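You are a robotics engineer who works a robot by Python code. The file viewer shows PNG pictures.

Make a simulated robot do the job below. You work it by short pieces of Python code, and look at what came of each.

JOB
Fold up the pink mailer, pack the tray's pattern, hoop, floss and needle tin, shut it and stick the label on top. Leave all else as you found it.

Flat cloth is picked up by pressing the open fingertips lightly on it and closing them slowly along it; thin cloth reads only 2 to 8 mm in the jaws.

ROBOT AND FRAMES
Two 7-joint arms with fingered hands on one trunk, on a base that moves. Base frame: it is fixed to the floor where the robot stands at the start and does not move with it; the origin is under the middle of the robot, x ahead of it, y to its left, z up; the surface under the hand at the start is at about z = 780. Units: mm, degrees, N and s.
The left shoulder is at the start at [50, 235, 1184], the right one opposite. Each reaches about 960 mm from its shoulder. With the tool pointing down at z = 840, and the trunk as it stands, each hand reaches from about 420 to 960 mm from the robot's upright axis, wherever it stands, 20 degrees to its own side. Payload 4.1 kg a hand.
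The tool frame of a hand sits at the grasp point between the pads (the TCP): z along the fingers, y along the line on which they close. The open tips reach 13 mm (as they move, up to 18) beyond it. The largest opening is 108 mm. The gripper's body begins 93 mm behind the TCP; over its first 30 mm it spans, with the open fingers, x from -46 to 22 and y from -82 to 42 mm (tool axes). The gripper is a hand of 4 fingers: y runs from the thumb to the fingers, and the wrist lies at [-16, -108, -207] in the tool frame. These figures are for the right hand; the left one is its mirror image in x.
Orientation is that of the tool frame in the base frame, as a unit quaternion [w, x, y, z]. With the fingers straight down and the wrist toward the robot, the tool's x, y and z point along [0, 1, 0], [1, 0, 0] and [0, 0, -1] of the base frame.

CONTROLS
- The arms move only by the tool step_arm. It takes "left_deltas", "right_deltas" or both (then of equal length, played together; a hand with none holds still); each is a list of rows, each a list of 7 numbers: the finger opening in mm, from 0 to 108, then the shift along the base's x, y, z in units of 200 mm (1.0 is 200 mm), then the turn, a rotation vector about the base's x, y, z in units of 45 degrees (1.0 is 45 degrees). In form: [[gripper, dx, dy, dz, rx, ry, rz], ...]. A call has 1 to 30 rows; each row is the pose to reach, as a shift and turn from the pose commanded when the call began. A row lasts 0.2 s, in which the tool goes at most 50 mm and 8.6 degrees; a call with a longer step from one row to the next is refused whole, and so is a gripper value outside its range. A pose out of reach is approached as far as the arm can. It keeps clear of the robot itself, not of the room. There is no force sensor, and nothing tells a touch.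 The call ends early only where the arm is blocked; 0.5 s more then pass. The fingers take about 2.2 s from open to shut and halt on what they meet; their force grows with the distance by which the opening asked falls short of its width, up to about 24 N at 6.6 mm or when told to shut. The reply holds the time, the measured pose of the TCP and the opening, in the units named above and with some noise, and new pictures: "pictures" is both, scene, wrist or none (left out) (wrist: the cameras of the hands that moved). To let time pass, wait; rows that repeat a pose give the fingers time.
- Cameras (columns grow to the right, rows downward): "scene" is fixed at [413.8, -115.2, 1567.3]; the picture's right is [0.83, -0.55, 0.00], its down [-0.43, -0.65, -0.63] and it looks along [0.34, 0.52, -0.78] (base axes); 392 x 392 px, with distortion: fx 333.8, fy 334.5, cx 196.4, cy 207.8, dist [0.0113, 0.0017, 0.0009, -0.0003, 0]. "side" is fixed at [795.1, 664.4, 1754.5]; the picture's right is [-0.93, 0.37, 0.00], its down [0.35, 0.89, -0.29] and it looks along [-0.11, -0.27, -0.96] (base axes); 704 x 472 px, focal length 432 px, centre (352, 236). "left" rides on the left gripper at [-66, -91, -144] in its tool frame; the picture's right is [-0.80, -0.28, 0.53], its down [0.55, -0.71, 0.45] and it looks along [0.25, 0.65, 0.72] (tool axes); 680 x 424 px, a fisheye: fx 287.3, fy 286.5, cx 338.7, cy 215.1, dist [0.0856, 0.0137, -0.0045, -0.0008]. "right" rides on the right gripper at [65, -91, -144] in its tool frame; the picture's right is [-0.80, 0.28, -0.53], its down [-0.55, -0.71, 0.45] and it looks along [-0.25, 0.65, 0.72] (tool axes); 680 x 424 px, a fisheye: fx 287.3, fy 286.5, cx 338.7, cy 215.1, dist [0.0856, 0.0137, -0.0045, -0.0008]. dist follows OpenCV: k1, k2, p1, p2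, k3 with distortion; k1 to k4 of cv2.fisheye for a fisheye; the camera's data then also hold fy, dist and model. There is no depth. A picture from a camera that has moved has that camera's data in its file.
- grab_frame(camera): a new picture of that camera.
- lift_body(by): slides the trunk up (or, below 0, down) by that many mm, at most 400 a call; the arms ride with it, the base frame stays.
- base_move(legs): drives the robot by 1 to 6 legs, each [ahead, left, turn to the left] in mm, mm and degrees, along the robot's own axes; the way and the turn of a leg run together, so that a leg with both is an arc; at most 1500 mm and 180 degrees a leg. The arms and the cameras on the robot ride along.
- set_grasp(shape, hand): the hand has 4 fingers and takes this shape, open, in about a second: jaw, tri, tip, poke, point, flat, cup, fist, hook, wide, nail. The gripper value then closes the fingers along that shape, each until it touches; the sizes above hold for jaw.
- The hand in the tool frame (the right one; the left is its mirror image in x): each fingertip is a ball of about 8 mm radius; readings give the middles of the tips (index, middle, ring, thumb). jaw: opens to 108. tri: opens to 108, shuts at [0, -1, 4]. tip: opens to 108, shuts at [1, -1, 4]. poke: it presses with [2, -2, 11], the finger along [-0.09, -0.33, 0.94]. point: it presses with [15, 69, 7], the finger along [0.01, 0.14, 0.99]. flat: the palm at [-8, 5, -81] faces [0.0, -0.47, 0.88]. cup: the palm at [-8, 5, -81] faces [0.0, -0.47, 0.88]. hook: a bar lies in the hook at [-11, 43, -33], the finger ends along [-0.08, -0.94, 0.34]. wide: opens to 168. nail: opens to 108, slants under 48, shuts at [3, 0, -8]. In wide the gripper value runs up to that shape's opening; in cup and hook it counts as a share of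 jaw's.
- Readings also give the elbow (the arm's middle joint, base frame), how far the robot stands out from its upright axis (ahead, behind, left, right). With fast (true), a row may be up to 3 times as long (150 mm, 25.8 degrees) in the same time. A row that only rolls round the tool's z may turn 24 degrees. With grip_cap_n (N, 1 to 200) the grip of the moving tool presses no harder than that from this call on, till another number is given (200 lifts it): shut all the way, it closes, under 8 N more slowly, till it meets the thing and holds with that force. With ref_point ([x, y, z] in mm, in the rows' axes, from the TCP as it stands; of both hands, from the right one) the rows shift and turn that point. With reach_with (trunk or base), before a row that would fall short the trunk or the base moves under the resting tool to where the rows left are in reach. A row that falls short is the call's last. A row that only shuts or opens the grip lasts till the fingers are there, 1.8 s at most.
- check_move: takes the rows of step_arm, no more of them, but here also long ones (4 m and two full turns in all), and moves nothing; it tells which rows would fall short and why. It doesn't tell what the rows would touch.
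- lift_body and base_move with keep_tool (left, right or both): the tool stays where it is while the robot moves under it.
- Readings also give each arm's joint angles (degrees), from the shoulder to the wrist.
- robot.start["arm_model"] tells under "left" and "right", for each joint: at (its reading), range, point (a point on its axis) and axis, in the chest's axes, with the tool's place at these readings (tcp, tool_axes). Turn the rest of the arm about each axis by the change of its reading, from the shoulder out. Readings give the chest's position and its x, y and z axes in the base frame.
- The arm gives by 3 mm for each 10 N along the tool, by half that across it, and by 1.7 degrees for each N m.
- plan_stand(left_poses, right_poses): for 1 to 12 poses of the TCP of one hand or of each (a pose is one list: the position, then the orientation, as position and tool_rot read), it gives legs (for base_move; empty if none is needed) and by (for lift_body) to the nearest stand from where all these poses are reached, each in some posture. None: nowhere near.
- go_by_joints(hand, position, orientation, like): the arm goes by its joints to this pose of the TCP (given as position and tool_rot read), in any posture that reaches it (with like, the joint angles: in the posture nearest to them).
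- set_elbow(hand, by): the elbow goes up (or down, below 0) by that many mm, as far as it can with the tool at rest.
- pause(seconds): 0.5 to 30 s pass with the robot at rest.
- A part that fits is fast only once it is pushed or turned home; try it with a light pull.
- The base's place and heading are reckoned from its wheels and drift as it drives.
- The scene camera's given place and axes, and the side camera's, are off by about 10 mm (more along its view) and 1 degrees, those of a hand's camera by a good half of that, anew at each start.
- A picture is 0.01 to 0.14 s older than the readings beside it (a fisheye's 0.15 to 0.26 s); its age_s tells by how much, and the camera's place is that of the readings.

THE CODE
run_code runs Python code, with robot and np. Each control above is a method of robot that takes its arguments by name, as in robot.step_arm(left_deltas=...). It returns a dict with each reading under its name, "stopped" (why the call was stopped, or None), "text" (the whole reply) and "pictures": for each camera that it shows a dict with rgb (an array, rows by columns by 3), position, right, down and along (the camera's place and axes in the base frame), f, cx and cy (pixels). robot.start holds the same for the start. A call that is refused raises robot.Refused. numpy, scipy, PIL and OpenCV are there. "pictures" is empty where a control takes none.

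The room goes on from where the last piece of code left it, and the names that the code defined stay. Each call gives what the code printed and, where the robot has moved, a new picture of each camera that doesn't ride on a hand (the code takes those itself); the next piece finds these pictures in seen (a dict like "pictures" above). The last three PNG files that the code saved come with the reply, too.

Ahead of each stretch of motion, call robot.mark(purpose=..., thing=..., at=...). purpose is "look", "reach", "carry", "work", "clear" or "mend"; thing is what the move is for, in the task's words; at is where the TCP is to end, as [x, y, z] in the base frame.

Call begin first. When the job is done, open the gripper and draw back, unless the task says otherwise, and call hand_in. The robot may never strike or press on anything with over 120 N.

Request:
begin()

```text
The code runs in /workdir/runs/start0.
time_s: 0.0
left_position: [359.6, 490.1, 938.0]
left_tool_rot: [0.001, 0.709, 0.705, -0.002]
left_finger_gap: 107.7
left_shape: jaw
left_fingertips: [[-9.1, 61.2, 4.2], [10.6, 61.8, 3.9], [28.5, 62.3, 0.0], [7.3, -60.9, 1.8]]
left_joint angles: [-66.6, 81.7, 43.1, 144.2, 51.9, -44.6, 45.3]
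left_elbow: [-74.2, 597.4, 1216.6]
right_position: [579.4, 75.9, 998.9]
right_tool_rot: [0.0, 0.707, 0.707, -0.001]
right_finger_gap: 108.0
right_shape: jaw
right_fingertips: [[9.1, 61.0, 3.7], [-10.5, 62.4, 3.9], [-28.3, 62.1, -0.8], [-7.1, -61.2, 1.6]]
right_joint angles: [91.2, 29.1, -69.3, 97.8, -121.9, 90.9, -94.2]
right_elbow: [470.0, -275.8, 1228.9]
trunk travel left (down, up): [-678.0, 262.0]
robot x, y, heading: [-0.3, 0.9, -0.2]
stands out: [661.0, 289.0, 671.0, 331.0]
chest position: [3.5, 2.5, 1171.7]
chest axes: [[1.0, 0.0, -0.0027], [0.0, 1.0, -0.0021], [0.0027, 0.0021, 1.0]]
at 0 s; pictures: scene, side
```

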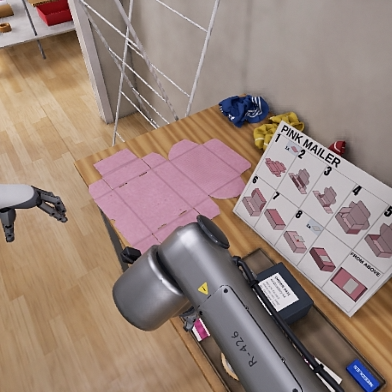

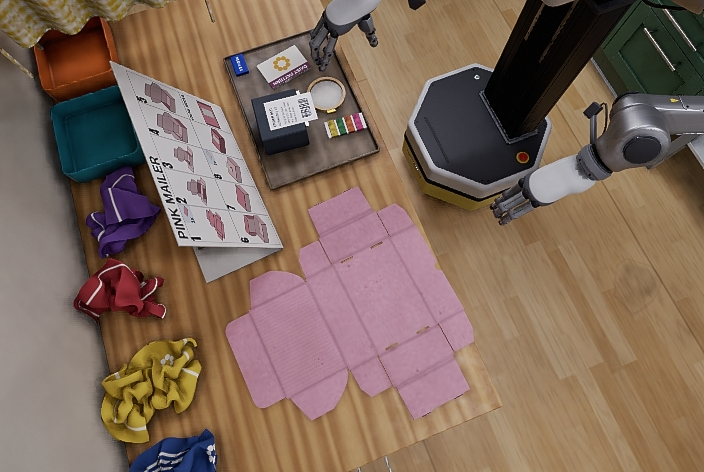

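```python
from PIL import Image
import json
print(robot.start.keys())
print({k:v for k,v in robot.start.items() if k not in('pictures','text')})
def save(p,name,scale=1,crop=None):
    im=Image.fromarray(p['rgb'] if isinstance(p,dict) else p)
    if crop: im=im.crop(crop)
    im=im.resize((int(im.width*scale),int(im.height*scale)),Image.LANCZOS)
    im.save(name)
P={}
for c in ['scene','side','left','right']:
    r=robot.grab_frame(camera=c)
    P[c]=r['pictures'][c]
    print(c,{k:v for k,v in P[c].items() if k!='rgb'})
save(P['side'],'side.png',2)
save(P['scene'],'scene.png',3)
save(P['right'],'right.png',2)
```

```text
dict_keys(['stopped', 'text', 'time_s', 'left_position', 'left_tool_rot', 'left_finger_gap', 'left_shape', 'left_fingertips', 'left_joint angles', 'left_elbow', 'right_position', 'right_tool_rot', 'right_finger_gap', 'right_shape', 'right_fingertips', 'right_joint angles', 'right_elbow', 'trunk travel left (down, up)', 'robot x, y, heading', 'stands out', 'chest position', 'chest axes', 'pictures', 'arm_model'])
{'stopped': None, 'time_s': 0.0, 'left_position': [359.6, 490.1, 938.0], 'left_tool_rot': [0.001, 0.709, 0.705, -0.002], 'left_finger_gap': 107.7, 'left_shape': 'jaw', 'left_fingertips': [[-9.1, 61.2, 4.2], [10.6, 61.8, 3.9], [28.5, 62.3, 0.0], [7.3, -60.9, 1.8]], 'left_joint angles': [-66.6, 81.7, 43.1, 144.2, 51.9, -44.6, 45.3], 'left_elbow': [-74.2, 597.4, 1216.6], 'right_position': [579.4, 75.9, 998.9], 'right_tool_rot': [0.0, 0.707, 0.707, -0.001], 'right_finger_gap': 108.0, 'right_shape': 'jaw', 'right_fingertips': [[9.1, 61.0, 3.7], [-10.5, 62.4, 3.9], [-28.3, 62.1, -0.8], [-7.1, -61.2, 1.6]], 'right_joint angles': [91.2, 29.1, -69.3, 97.8, -121.9, 90.9, -94.2], 'right_elbow': [470.0, -275.8, 1228.9], 'trunk travel left (down, up)': [-678.0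, 262.0], 'robot x, y, heading': [-0.3, 0.9, -0.2], 'stands out': [661.0, 289.0, 671.0, 331.0], 'chest position': [3.5, 2.5, 1171.7], 'chest axes': [[1.0, 0.0, -0.0027], [0.0, 1.0, -0.0021], [0.0027, 0.0021, 1.0]], 'arm_model': {'left': {'at': [-66.6, 81.7, 43.13, 144.19, 51.85, -44.58, 45.33], 'range': [[-66.0, 170.0], [-23.0, 147.0], [-147.0, 147.0], [2.0, 144.0], [-164.0, 164.0], [-115.0, 115.0], [-172.0, 172.0]], 'point': [[66.8, 163.2, 0.8], [46.8, 232.9, 13.4], [1.5, 337.7, 25.4], [-77.4, 595.2, 43.4], [24.0, 569.4, 8.8], [245.6, 502.5, -23.6], [278.9, 502.4, -67.4]], 'axis': [[0.0008, -0.9547, -0.2975], [0.3995, 0.273, -0.8751], [0.3952, -0.9127, -0.1044], [-0.3305, -0.0353, -0.9431], [-0.822, 0.5018, 0.2693], [-0.5689, -0.7015, -0.4293], [-0.6042, 0.0023, 0.7969]], 'slides': [False, False, False, False, False, False, False], 'tcp': [354.4, 485.9, -230.2], 'tool_axes': [[0.0032, 1.0, -0.0004], [1.0, -0.0031, 0.0029], [0.0029, -0.0005, -1.0]]}, 'right': {'at': [91.22, 29.05, -69.34, 97.85, -121.9, 90.93, -94.24], 'range': [[-66.0, 170.0], [-23.0, 147.0], [-147.0, 147.0], [2.0, 144.0], [-164.0, 164.0], [-115.0, 115.0], [-172.0, 172.0]], 'point': [[66.8, -168.1, 0.1], [88.5, -235.2, 21.3], [200.9, -257.0, 30.8], [468.9, -277.2, 55.3], [505.5, -173.6, 64.6], [464.8, 55.2, 39.0], [498.1, 55.3, -4.8]], 'axis': [[-0.0008, -0.956, 0.2935], [0.0238, -0.2935, -0.9557], [0.9782, -0.1904, 0.0829], [-0.0951, -0.056, 0.9939], [0.0494, 0.9969, 0.0609], [-0.7938, 0.0762, -0.6034], [0.6053, 0.0024, -0.796]], 'slides': [False, False, False, False, False, False, False], 'tcp': [573.9, 72.0, -167.5], 'tool_axes': [[0.0003, 1.0, 0.0032], [1.0, -0.0003, 0.0044], [0.0044, 0.0032, -1.0]]}}}
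scene {'position': array([ 413.8, -115.2, 1567.3]), 'right': array([ 0.8348, -0.5506,  0.    ]), 'down': array([-0.4292, -0.6507, -0.6263]), 'along': array([ 0.3449,  0.5229, -0.7795]), 'f': 333.8, 'cx': 196.4, 'cy': 207.8, 'fy': 334.5, 'dist': array([ 0.0113,  0.0017,  0.0009, -0.0003,  0.    ]), 'model': 'radial', 'age_s': 0.056}
side {'position': array([ 795.1,  664.4, 1754.5]), 'right': array([-0.9294,  0.3692,  0.    ]), 'down': array([ 0.3536,  0.8901, -0.2875]), 'along': array([-0.1061, -0.2671, -0.9578]), 'f': 431.5, 'cx': 352.0, 'cy': 236.0, 'age_s': 0.08}
left {'position': array([ 267.8,  424.3, 1082.7]), 'right': array([-0.2872, -0.7997, -0.5274]), 'down': array([-0.7055,  0.549 , -0.4482]), 'along': array([ 0.6479,  0.2434, -0.7218]), 'f': 287.3, 'cx': 338.7, 'cy': 215.1, 'fy': 286.5, 'dist': array([ 0.0856,  0.0137, -0.0045, -0.0008]), 'model': 'fisheye', 'age_s': 0.208}
right {'position': array([ 488. ,  142.1, 1143.7]), 'right': array([ 0.2839, -0.797 ,  0.5331]), 'down': array([-0.7075, -0.5493, -0.4446]), 'along': array([ 0.6472, -0.251 , -0.7198]), 'f': 287.3, 'cx': 338.7, 'cy': 215.1, 'fy': 286.5, 'dist': array([ 0.0856,  0.0137, -0.0045, -0.0008]), 'model': 'fisheye', 'age_s': 0.211}
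at 0 s; pictures: side.png, scene.png, right.png
```

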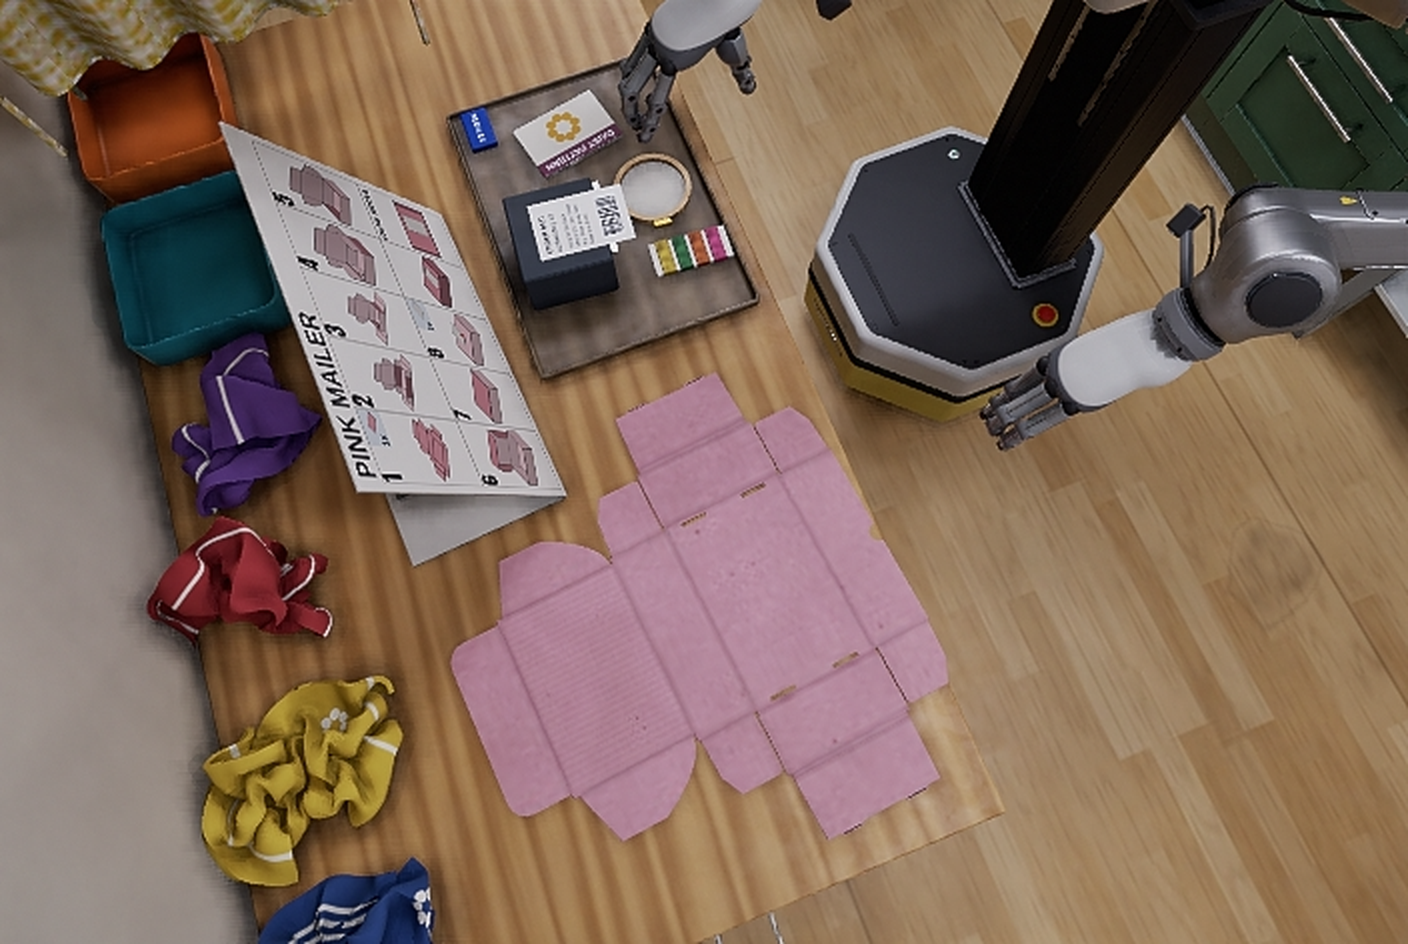

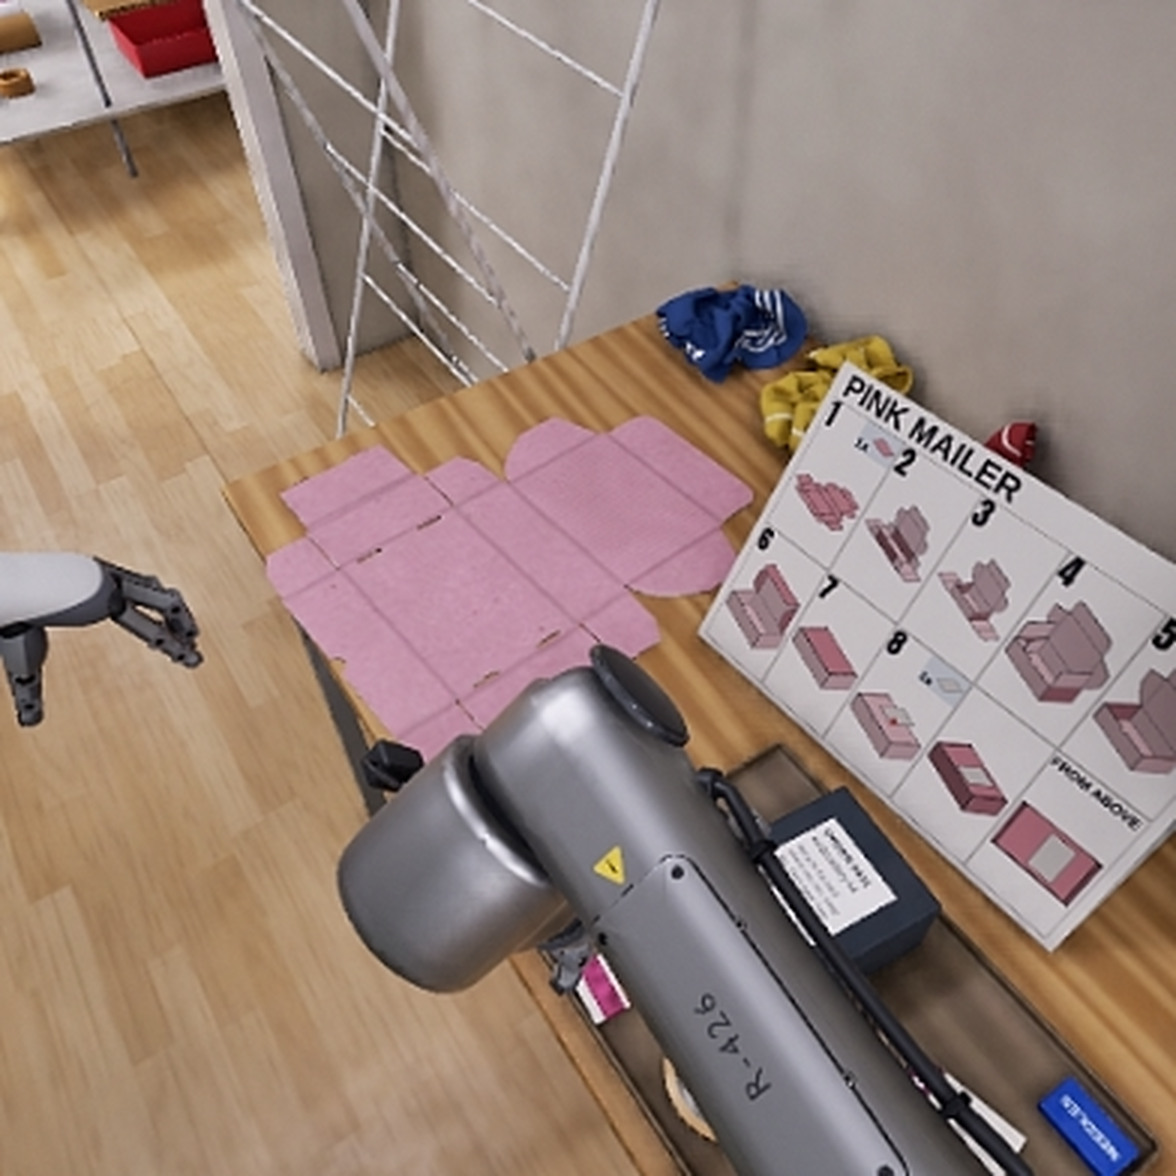

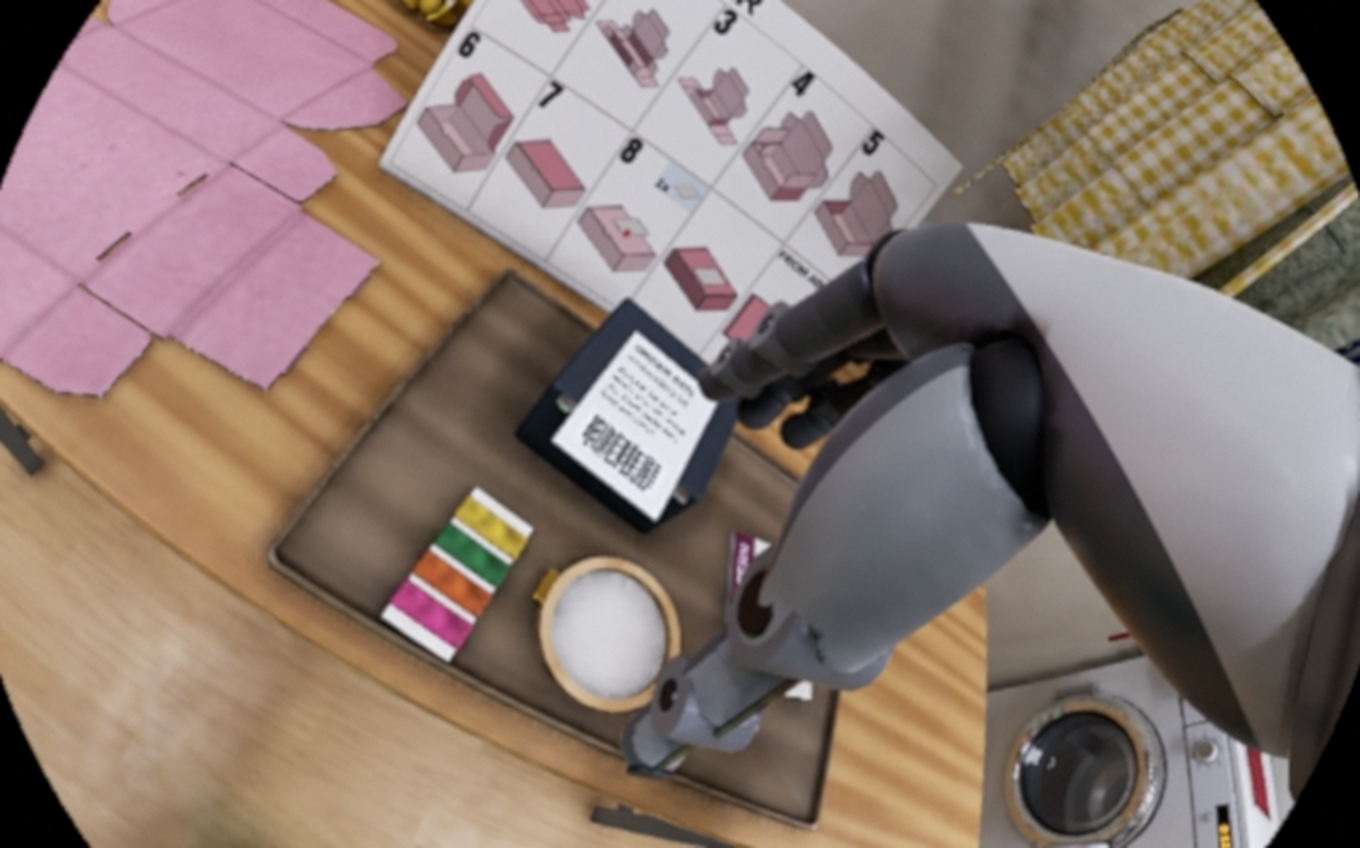

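```python
import cv2
save(P['left'],'left.png',2)
# rectify card from scene
def avg(cam,n=8):
    ims=[robot.grab_frame(camera=cam)['pictures'][cam] for i in range(n)]
    p=dict(ims[-1]); p['rgb']=np.mean([i['rgb'].astype(float) for i in ims],0).round().astype(np.uint8)
    return p
A={c:avg(c) for c in ['scene','side','left','right']}
src=np.float32([[848,361],[1310,690],[1051,950],[698,636]])/3
H=cv2.getPerspectiveTransform(src,np.float32([[0,0],[1400,0],[1400,1000],[0,1000]]))
Image.fromarray(cv2.warpPerspective(A['scene']['rgb'],H,(1400,1000),flags=cv2.INTER_CUBIC)).save('card1.png')
src=np.float32([[357,491],[221,122],[441,214],[566,496]])/2
H=cv2.getPerspectiveTransform(src,np.float32([[0,0],[1400,0],[1400,1000],[0,1000]]))
Image.fromarray(cv2.warpPerspective(A['side']['rgb'],H,(1400,1000),flags=cv2.INTER_CUBIC)).save('card2.png')
```

```text
at 0 s; pictures: left.png, card1.png, card2.png
```

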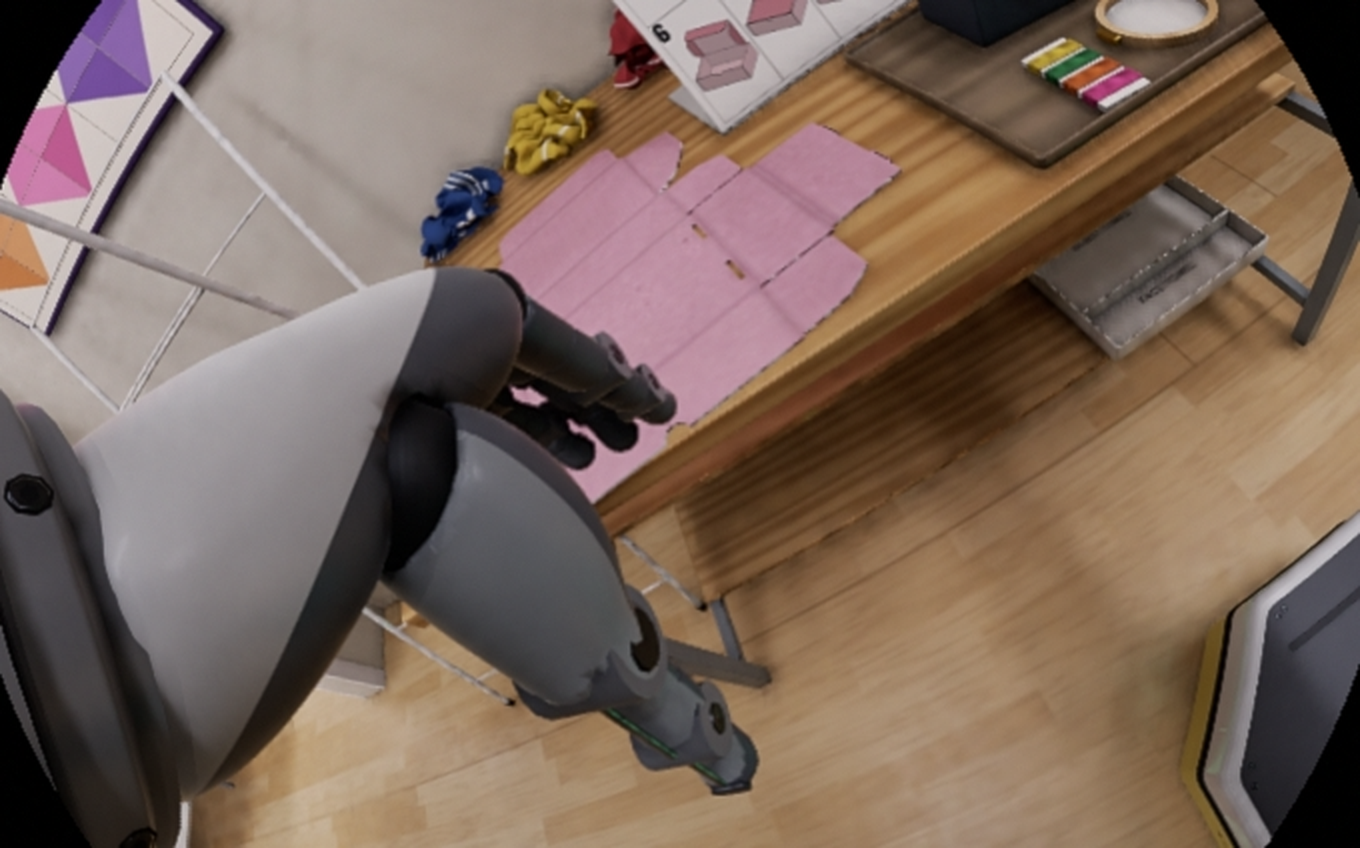

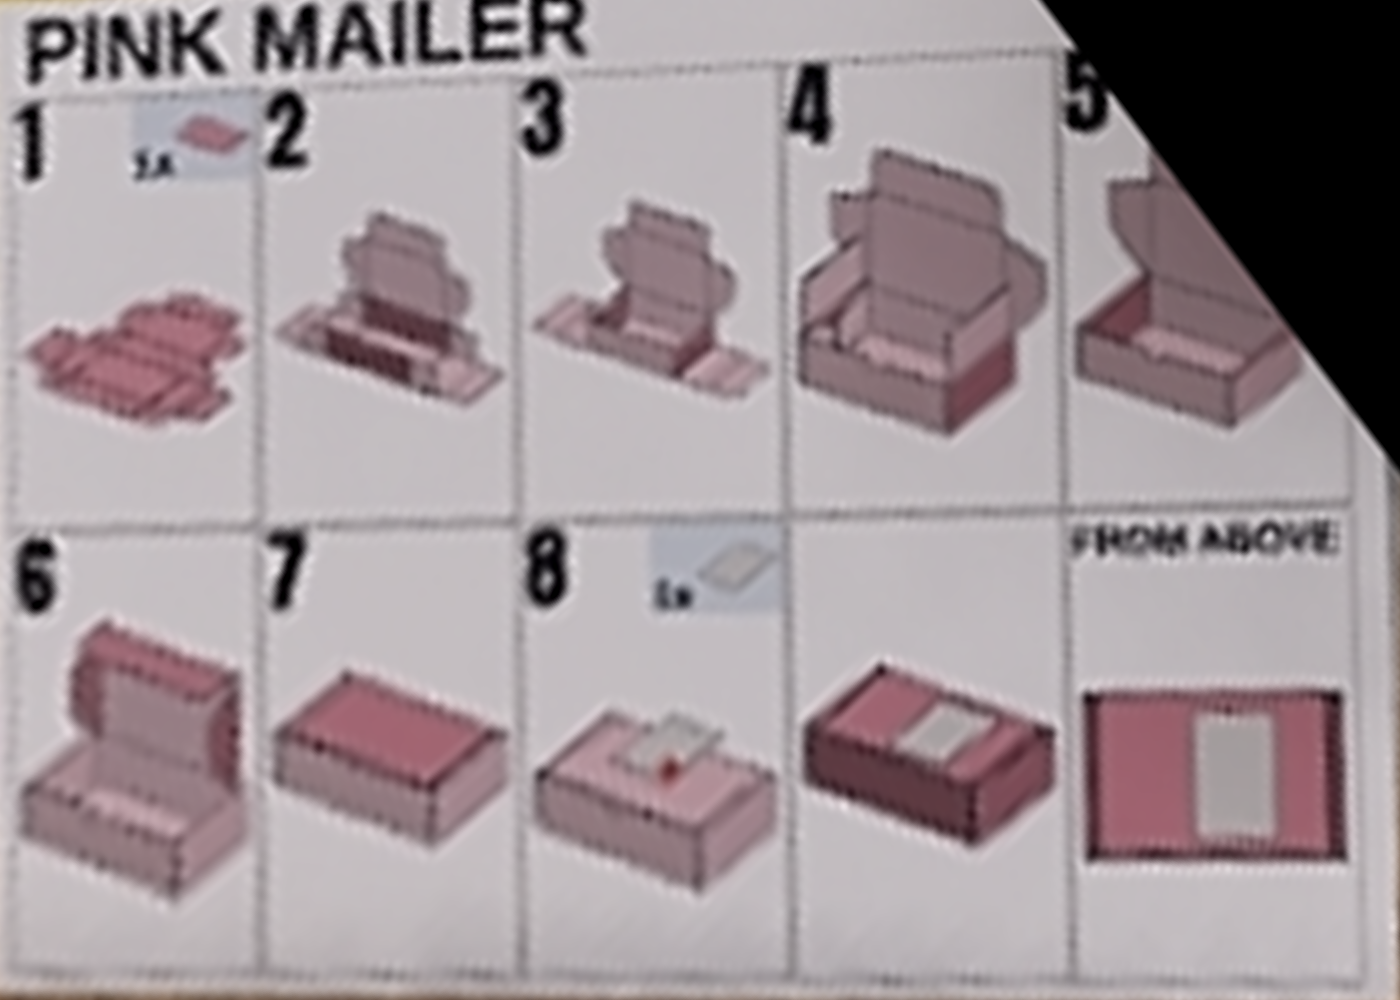

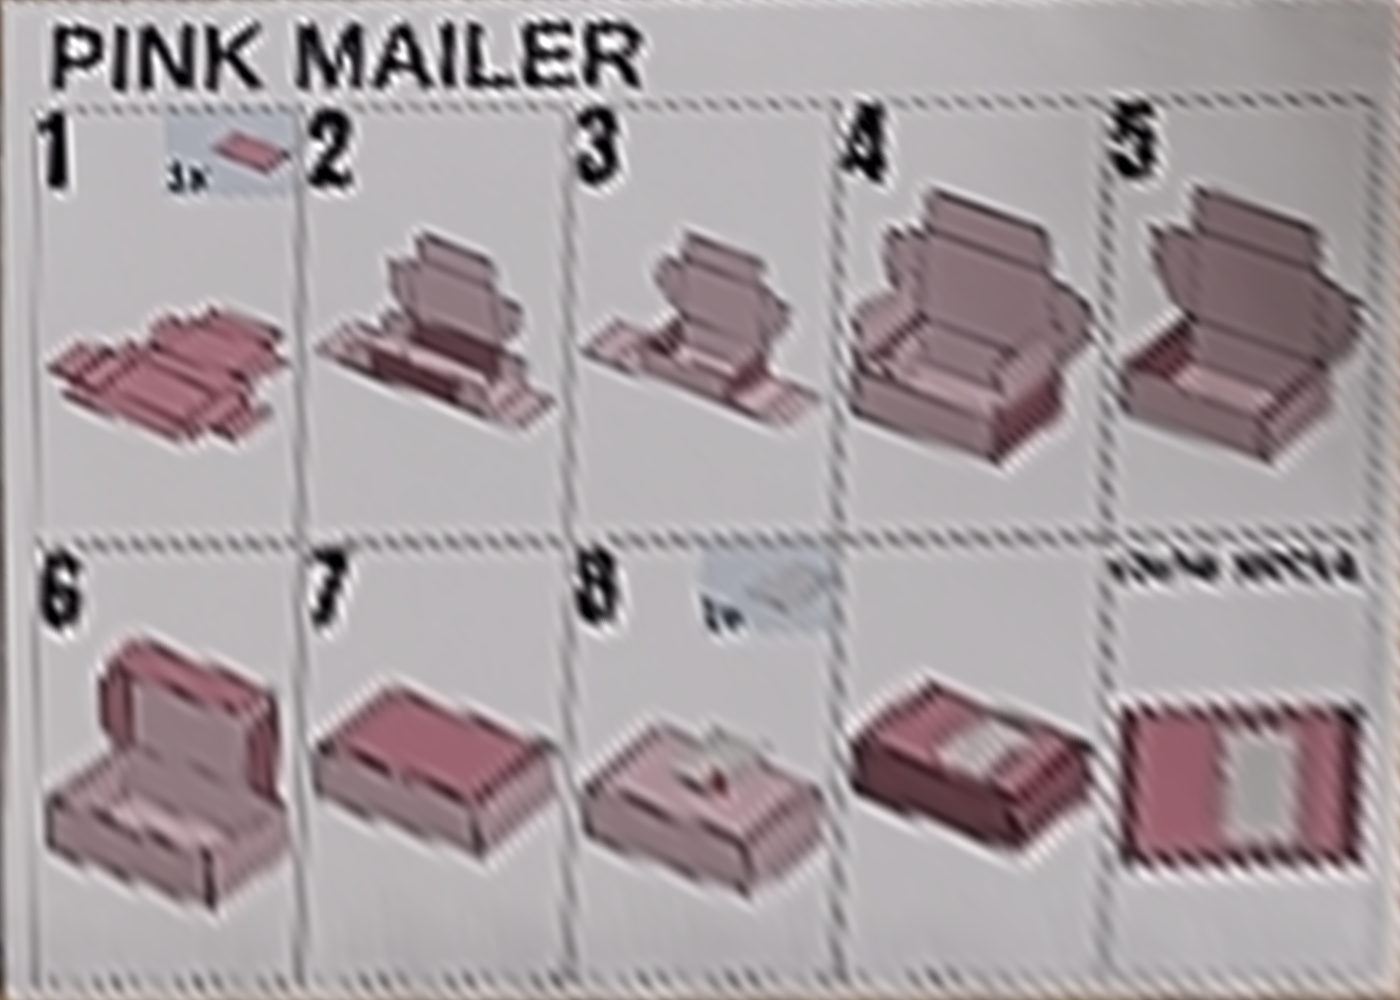

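```python
from scipy.spatial.transform import Rotation as Rot
from PIL import ImageDraw
def proj(p,X):
    X=np.asarray(X,float); d=X-p['position']
    x=d@p['right']; y=d@p['down']; z=d@p['along']
    m=p.get('model'); fy=p.get('fy',p['f'])
    if m=='fisheye':
        r=np.hypot(x,y); th=np.arctan2(r,z); k=p['dist']
        td=th*(1+k[0]*th**2+k[1]*th**4+k[2]*th**6+k[3]*th**8)
        s=td/np.maximum(r,1e-9); a=x*s;b=y*s
    else:
        a=x/z;b=y/z
        if m=='radial':
            k1,k2,p1,p2,k3=p['dist']; r2=a*a+b*b; g=1+k1*r2+k2*r2**2+k3*r2**3
            a,b=a*g+2*p1*a*b+p2*(r2+2*a*a), b*g+p1*(r2+2*b*b)+2*p2*a*b
    return np.stack([p['f']*a+p['cx'],fy*b+p['cy']],-1)
def ray(p,uv):
    fy=p.get('fy',p['f']); m=p.get('model')
    a=(uv[0]-p['cx'])/p['f']; b=(uv[1]-p['cy'])/fy
    if m=='fisheye':
        td=np.hypot(a,b); th=td;k=p['dist']
        for i in range(30): th=td/(1+k[0]*th**2+k[1]*th**4+k[2]*th**6+k[3]*th**8)
        v=np.array([a/td*np.sin(th),b/td*np.sin(th),np.cos(th)])
    else:
        if m=='radial':
            a,b=cv2.undistortPoints(np.array([[[a,b]]]),np.eye(3),np.array(p['dist']))[0,0]
        v=np.array([a,b,1.])
    d=v[0]*p['right']+v[1]*p['down']+v[2]*p['along']
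    return d/np.linalg.norm(d)
def onz(p,uv,z):
    d=ray(p,uv); return p['position']+d*(z-p['position'][2])/d[2]
def tri(*obs):
    M=np.zeros((3,3));b=np.zeros(3)
    for p,uv in obs:
        d=ray(p,uv);Q=np.eye(3)-np.outer(d,d);M+=Q;b+=Q@p['position']
    X=np.linalg.solve(M,b)
    return X,[np.linalg.norm(np.cross(X-p['position'],ray(p,uv))) for p,uv in obs]
def ortho(p,z,xr,yr,s=2,name=None,grid=50):
    # image up=+x, left=+y
    xs=np.arange(xr[1],xr[0],-1/s); ys=np.arange(yr[1],yr[0],-1/s)
    Y,X=np.meshgrid(ys,xs); uv=proj(p,np.stack([X,Y,np.full_like(X,z)],-1)).astype(np.float32)
    im=cv2.remap(p['rgb'],uv[...,0]-OFF,uv[...,1]-OFF,cv2.INTER_CUBIC)
    im=Image.fromarray(im); d=ImageDraw.Draw(im)
    if grid:
        for x in range(int(np.ceil(xr[0]/grid)*grid),int(xr[1]),grid):
            d.text((2,(xr[1]-x)*s-5),str(x),fill=(0,255,255))
            for y in range(int(np.ceil(yr[0]/grid)*grid),int(yr[1]),grid):
                u=(yr[1]-y)*s;v=(xr[1]-x)*s
                d.line([u-3,v,u+3,v],fill=(0,255,255));d.line([u,v-3,u,v+3],fill=(0,255,255))
        for y in range(int(np.ceil(yr[0]/grid)*grid),int(yr[1]),grid): d.text(((yr[1]-y)*s-8,2),str(y),fill=(0,255,255))
    if name: im.save(name)
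    return im
OFF=0.0
ortho(A['side'],782,(450,1050),(200,850),2,'o1.png')
ortho(A['scene'],782,(450,1050),(200,850),2,'o2.png')
ortho(A['right'],782,(450,1050),(200,850),2,'o3.png')
```

```text
at 0 s; pictures: o1.png, o2.png, o3.png
```

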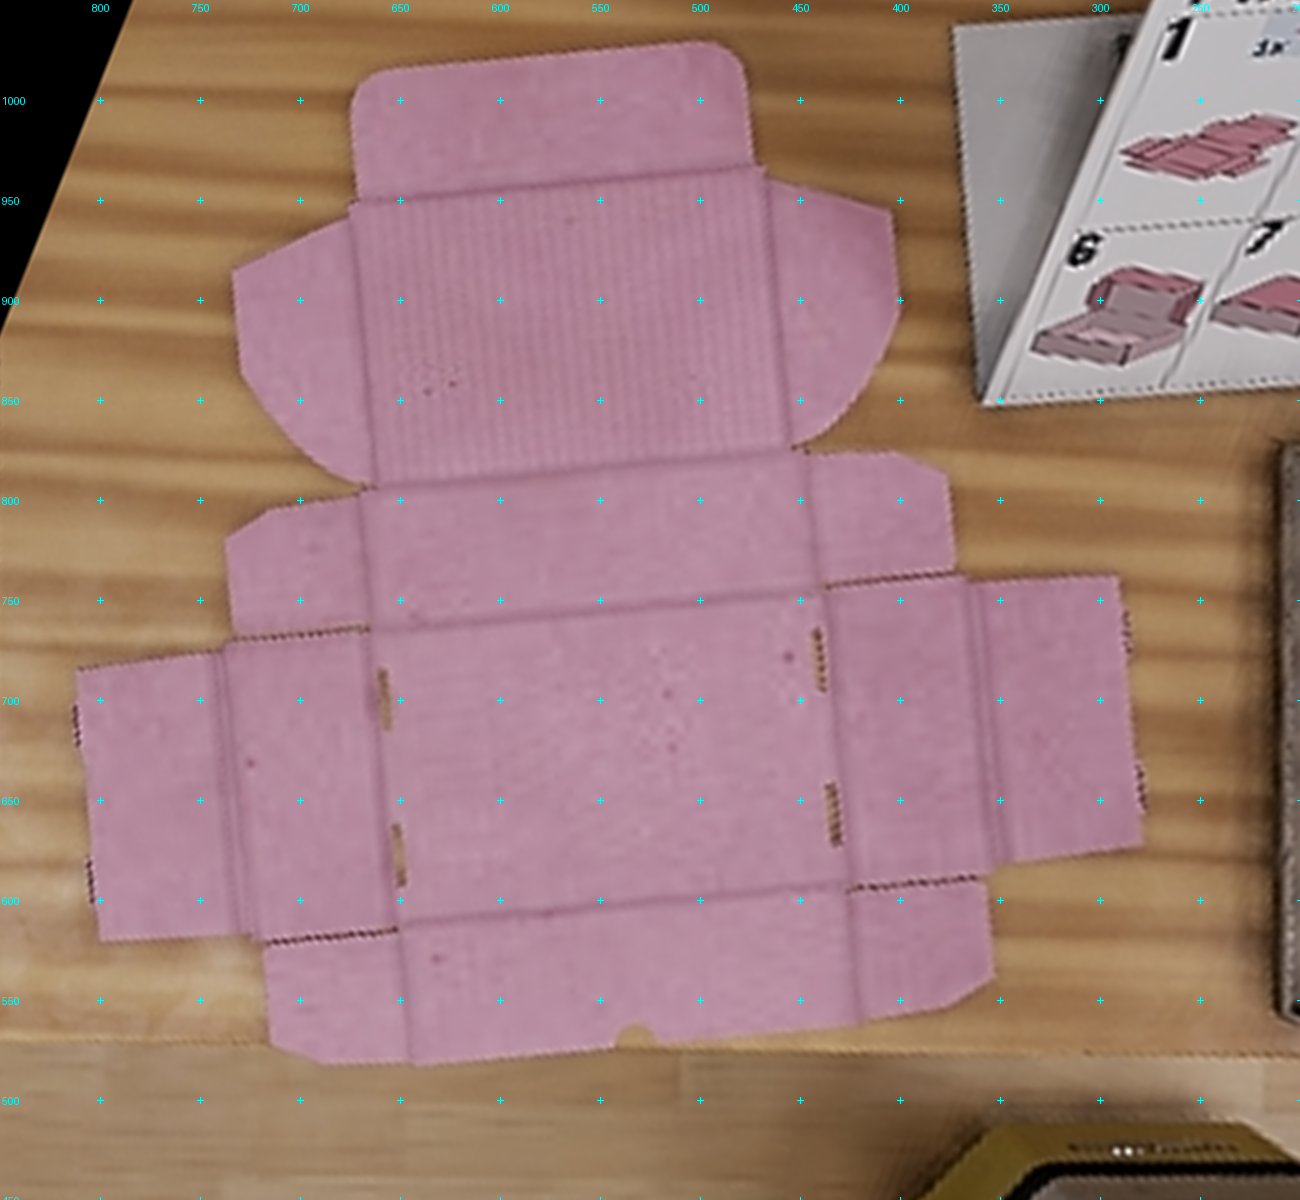

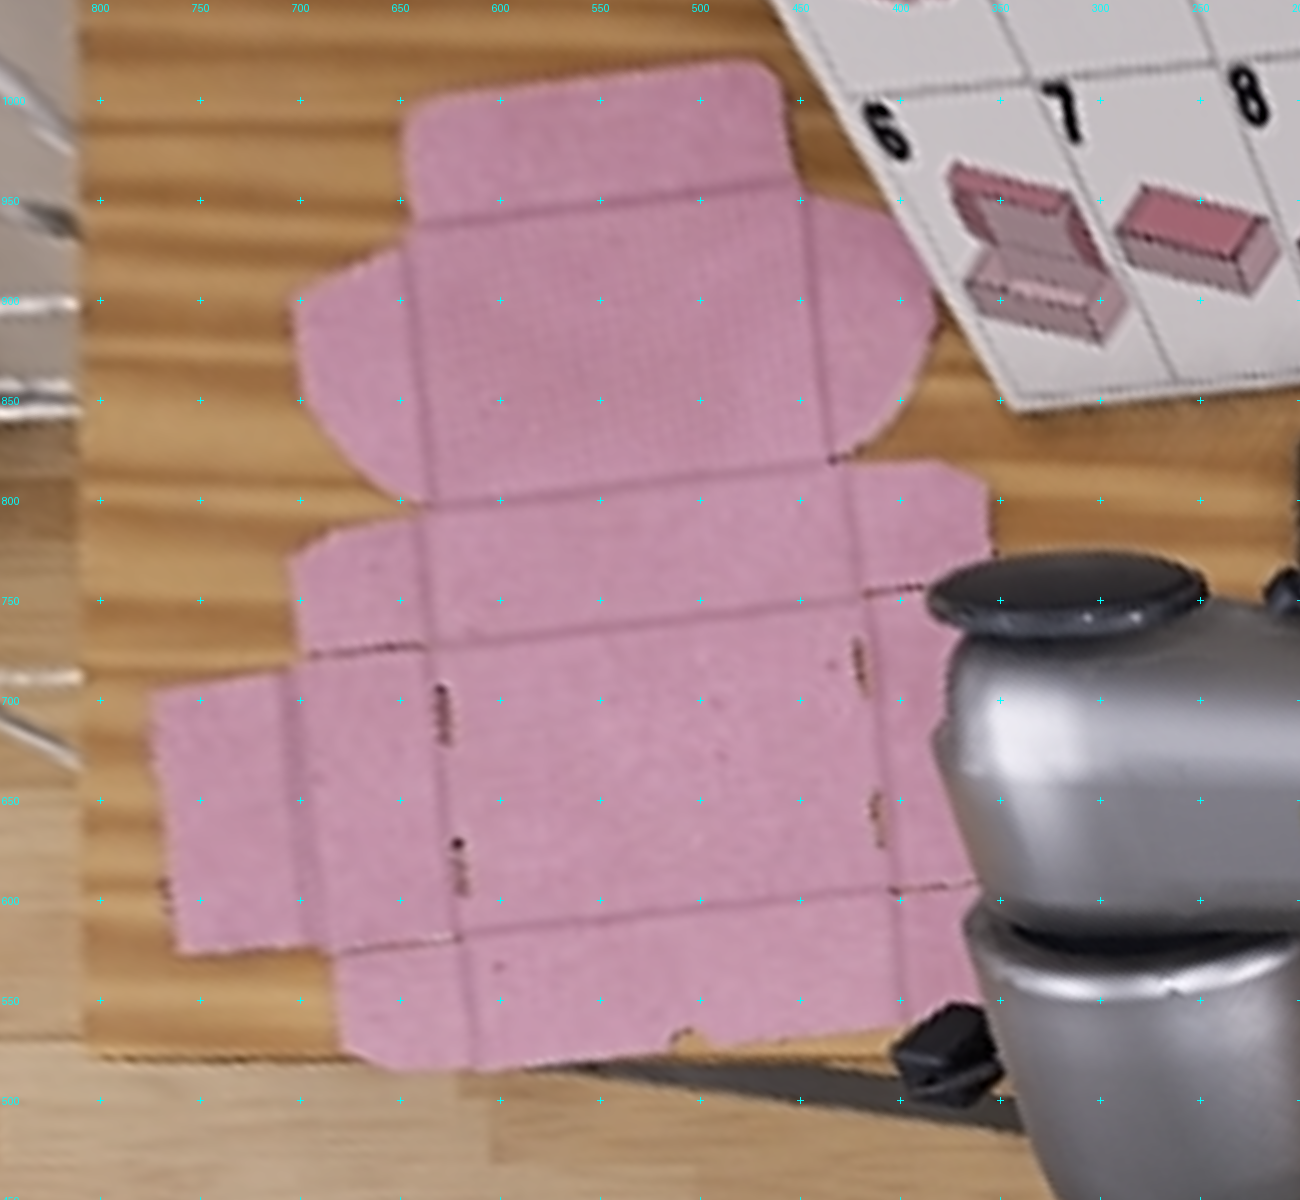

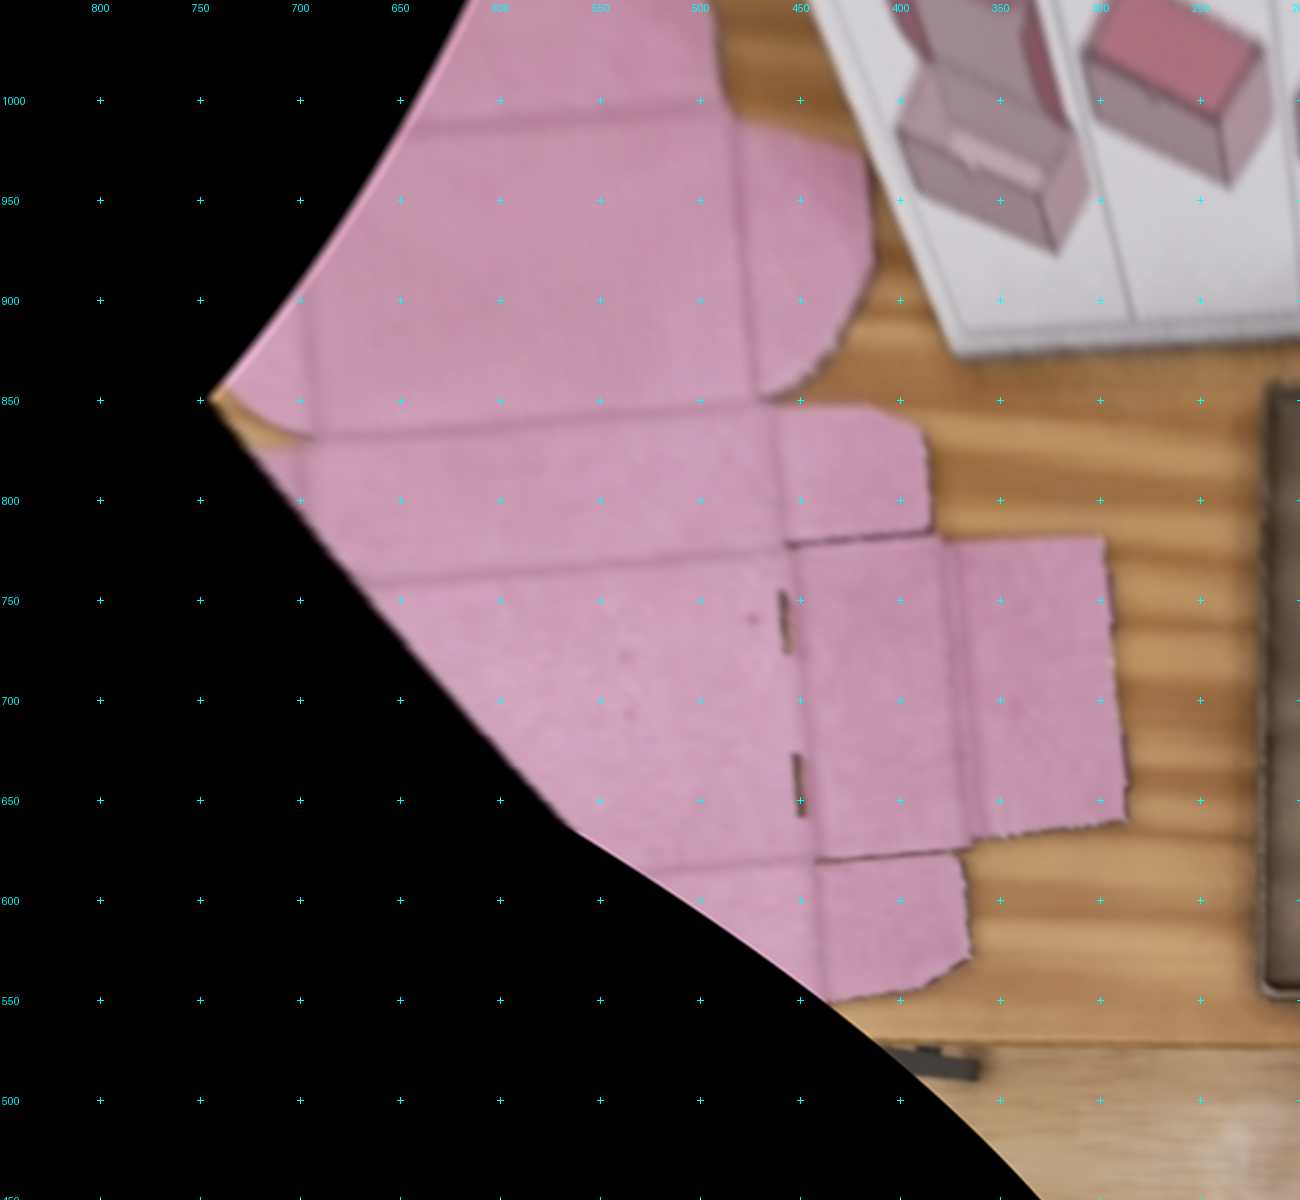

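```python
ortho(A['left'],782,(450,1050),(200,850),2,'o1.png')
ortho(A['side'],782,(450,950),(-250,300),2.4,'o2.png')
ortho(A['right'],782,(450,950),(-250,300),2.4,'o3.png')
```

```text
at 0 s; pictures: o1.png, o2.png, o3.png
```

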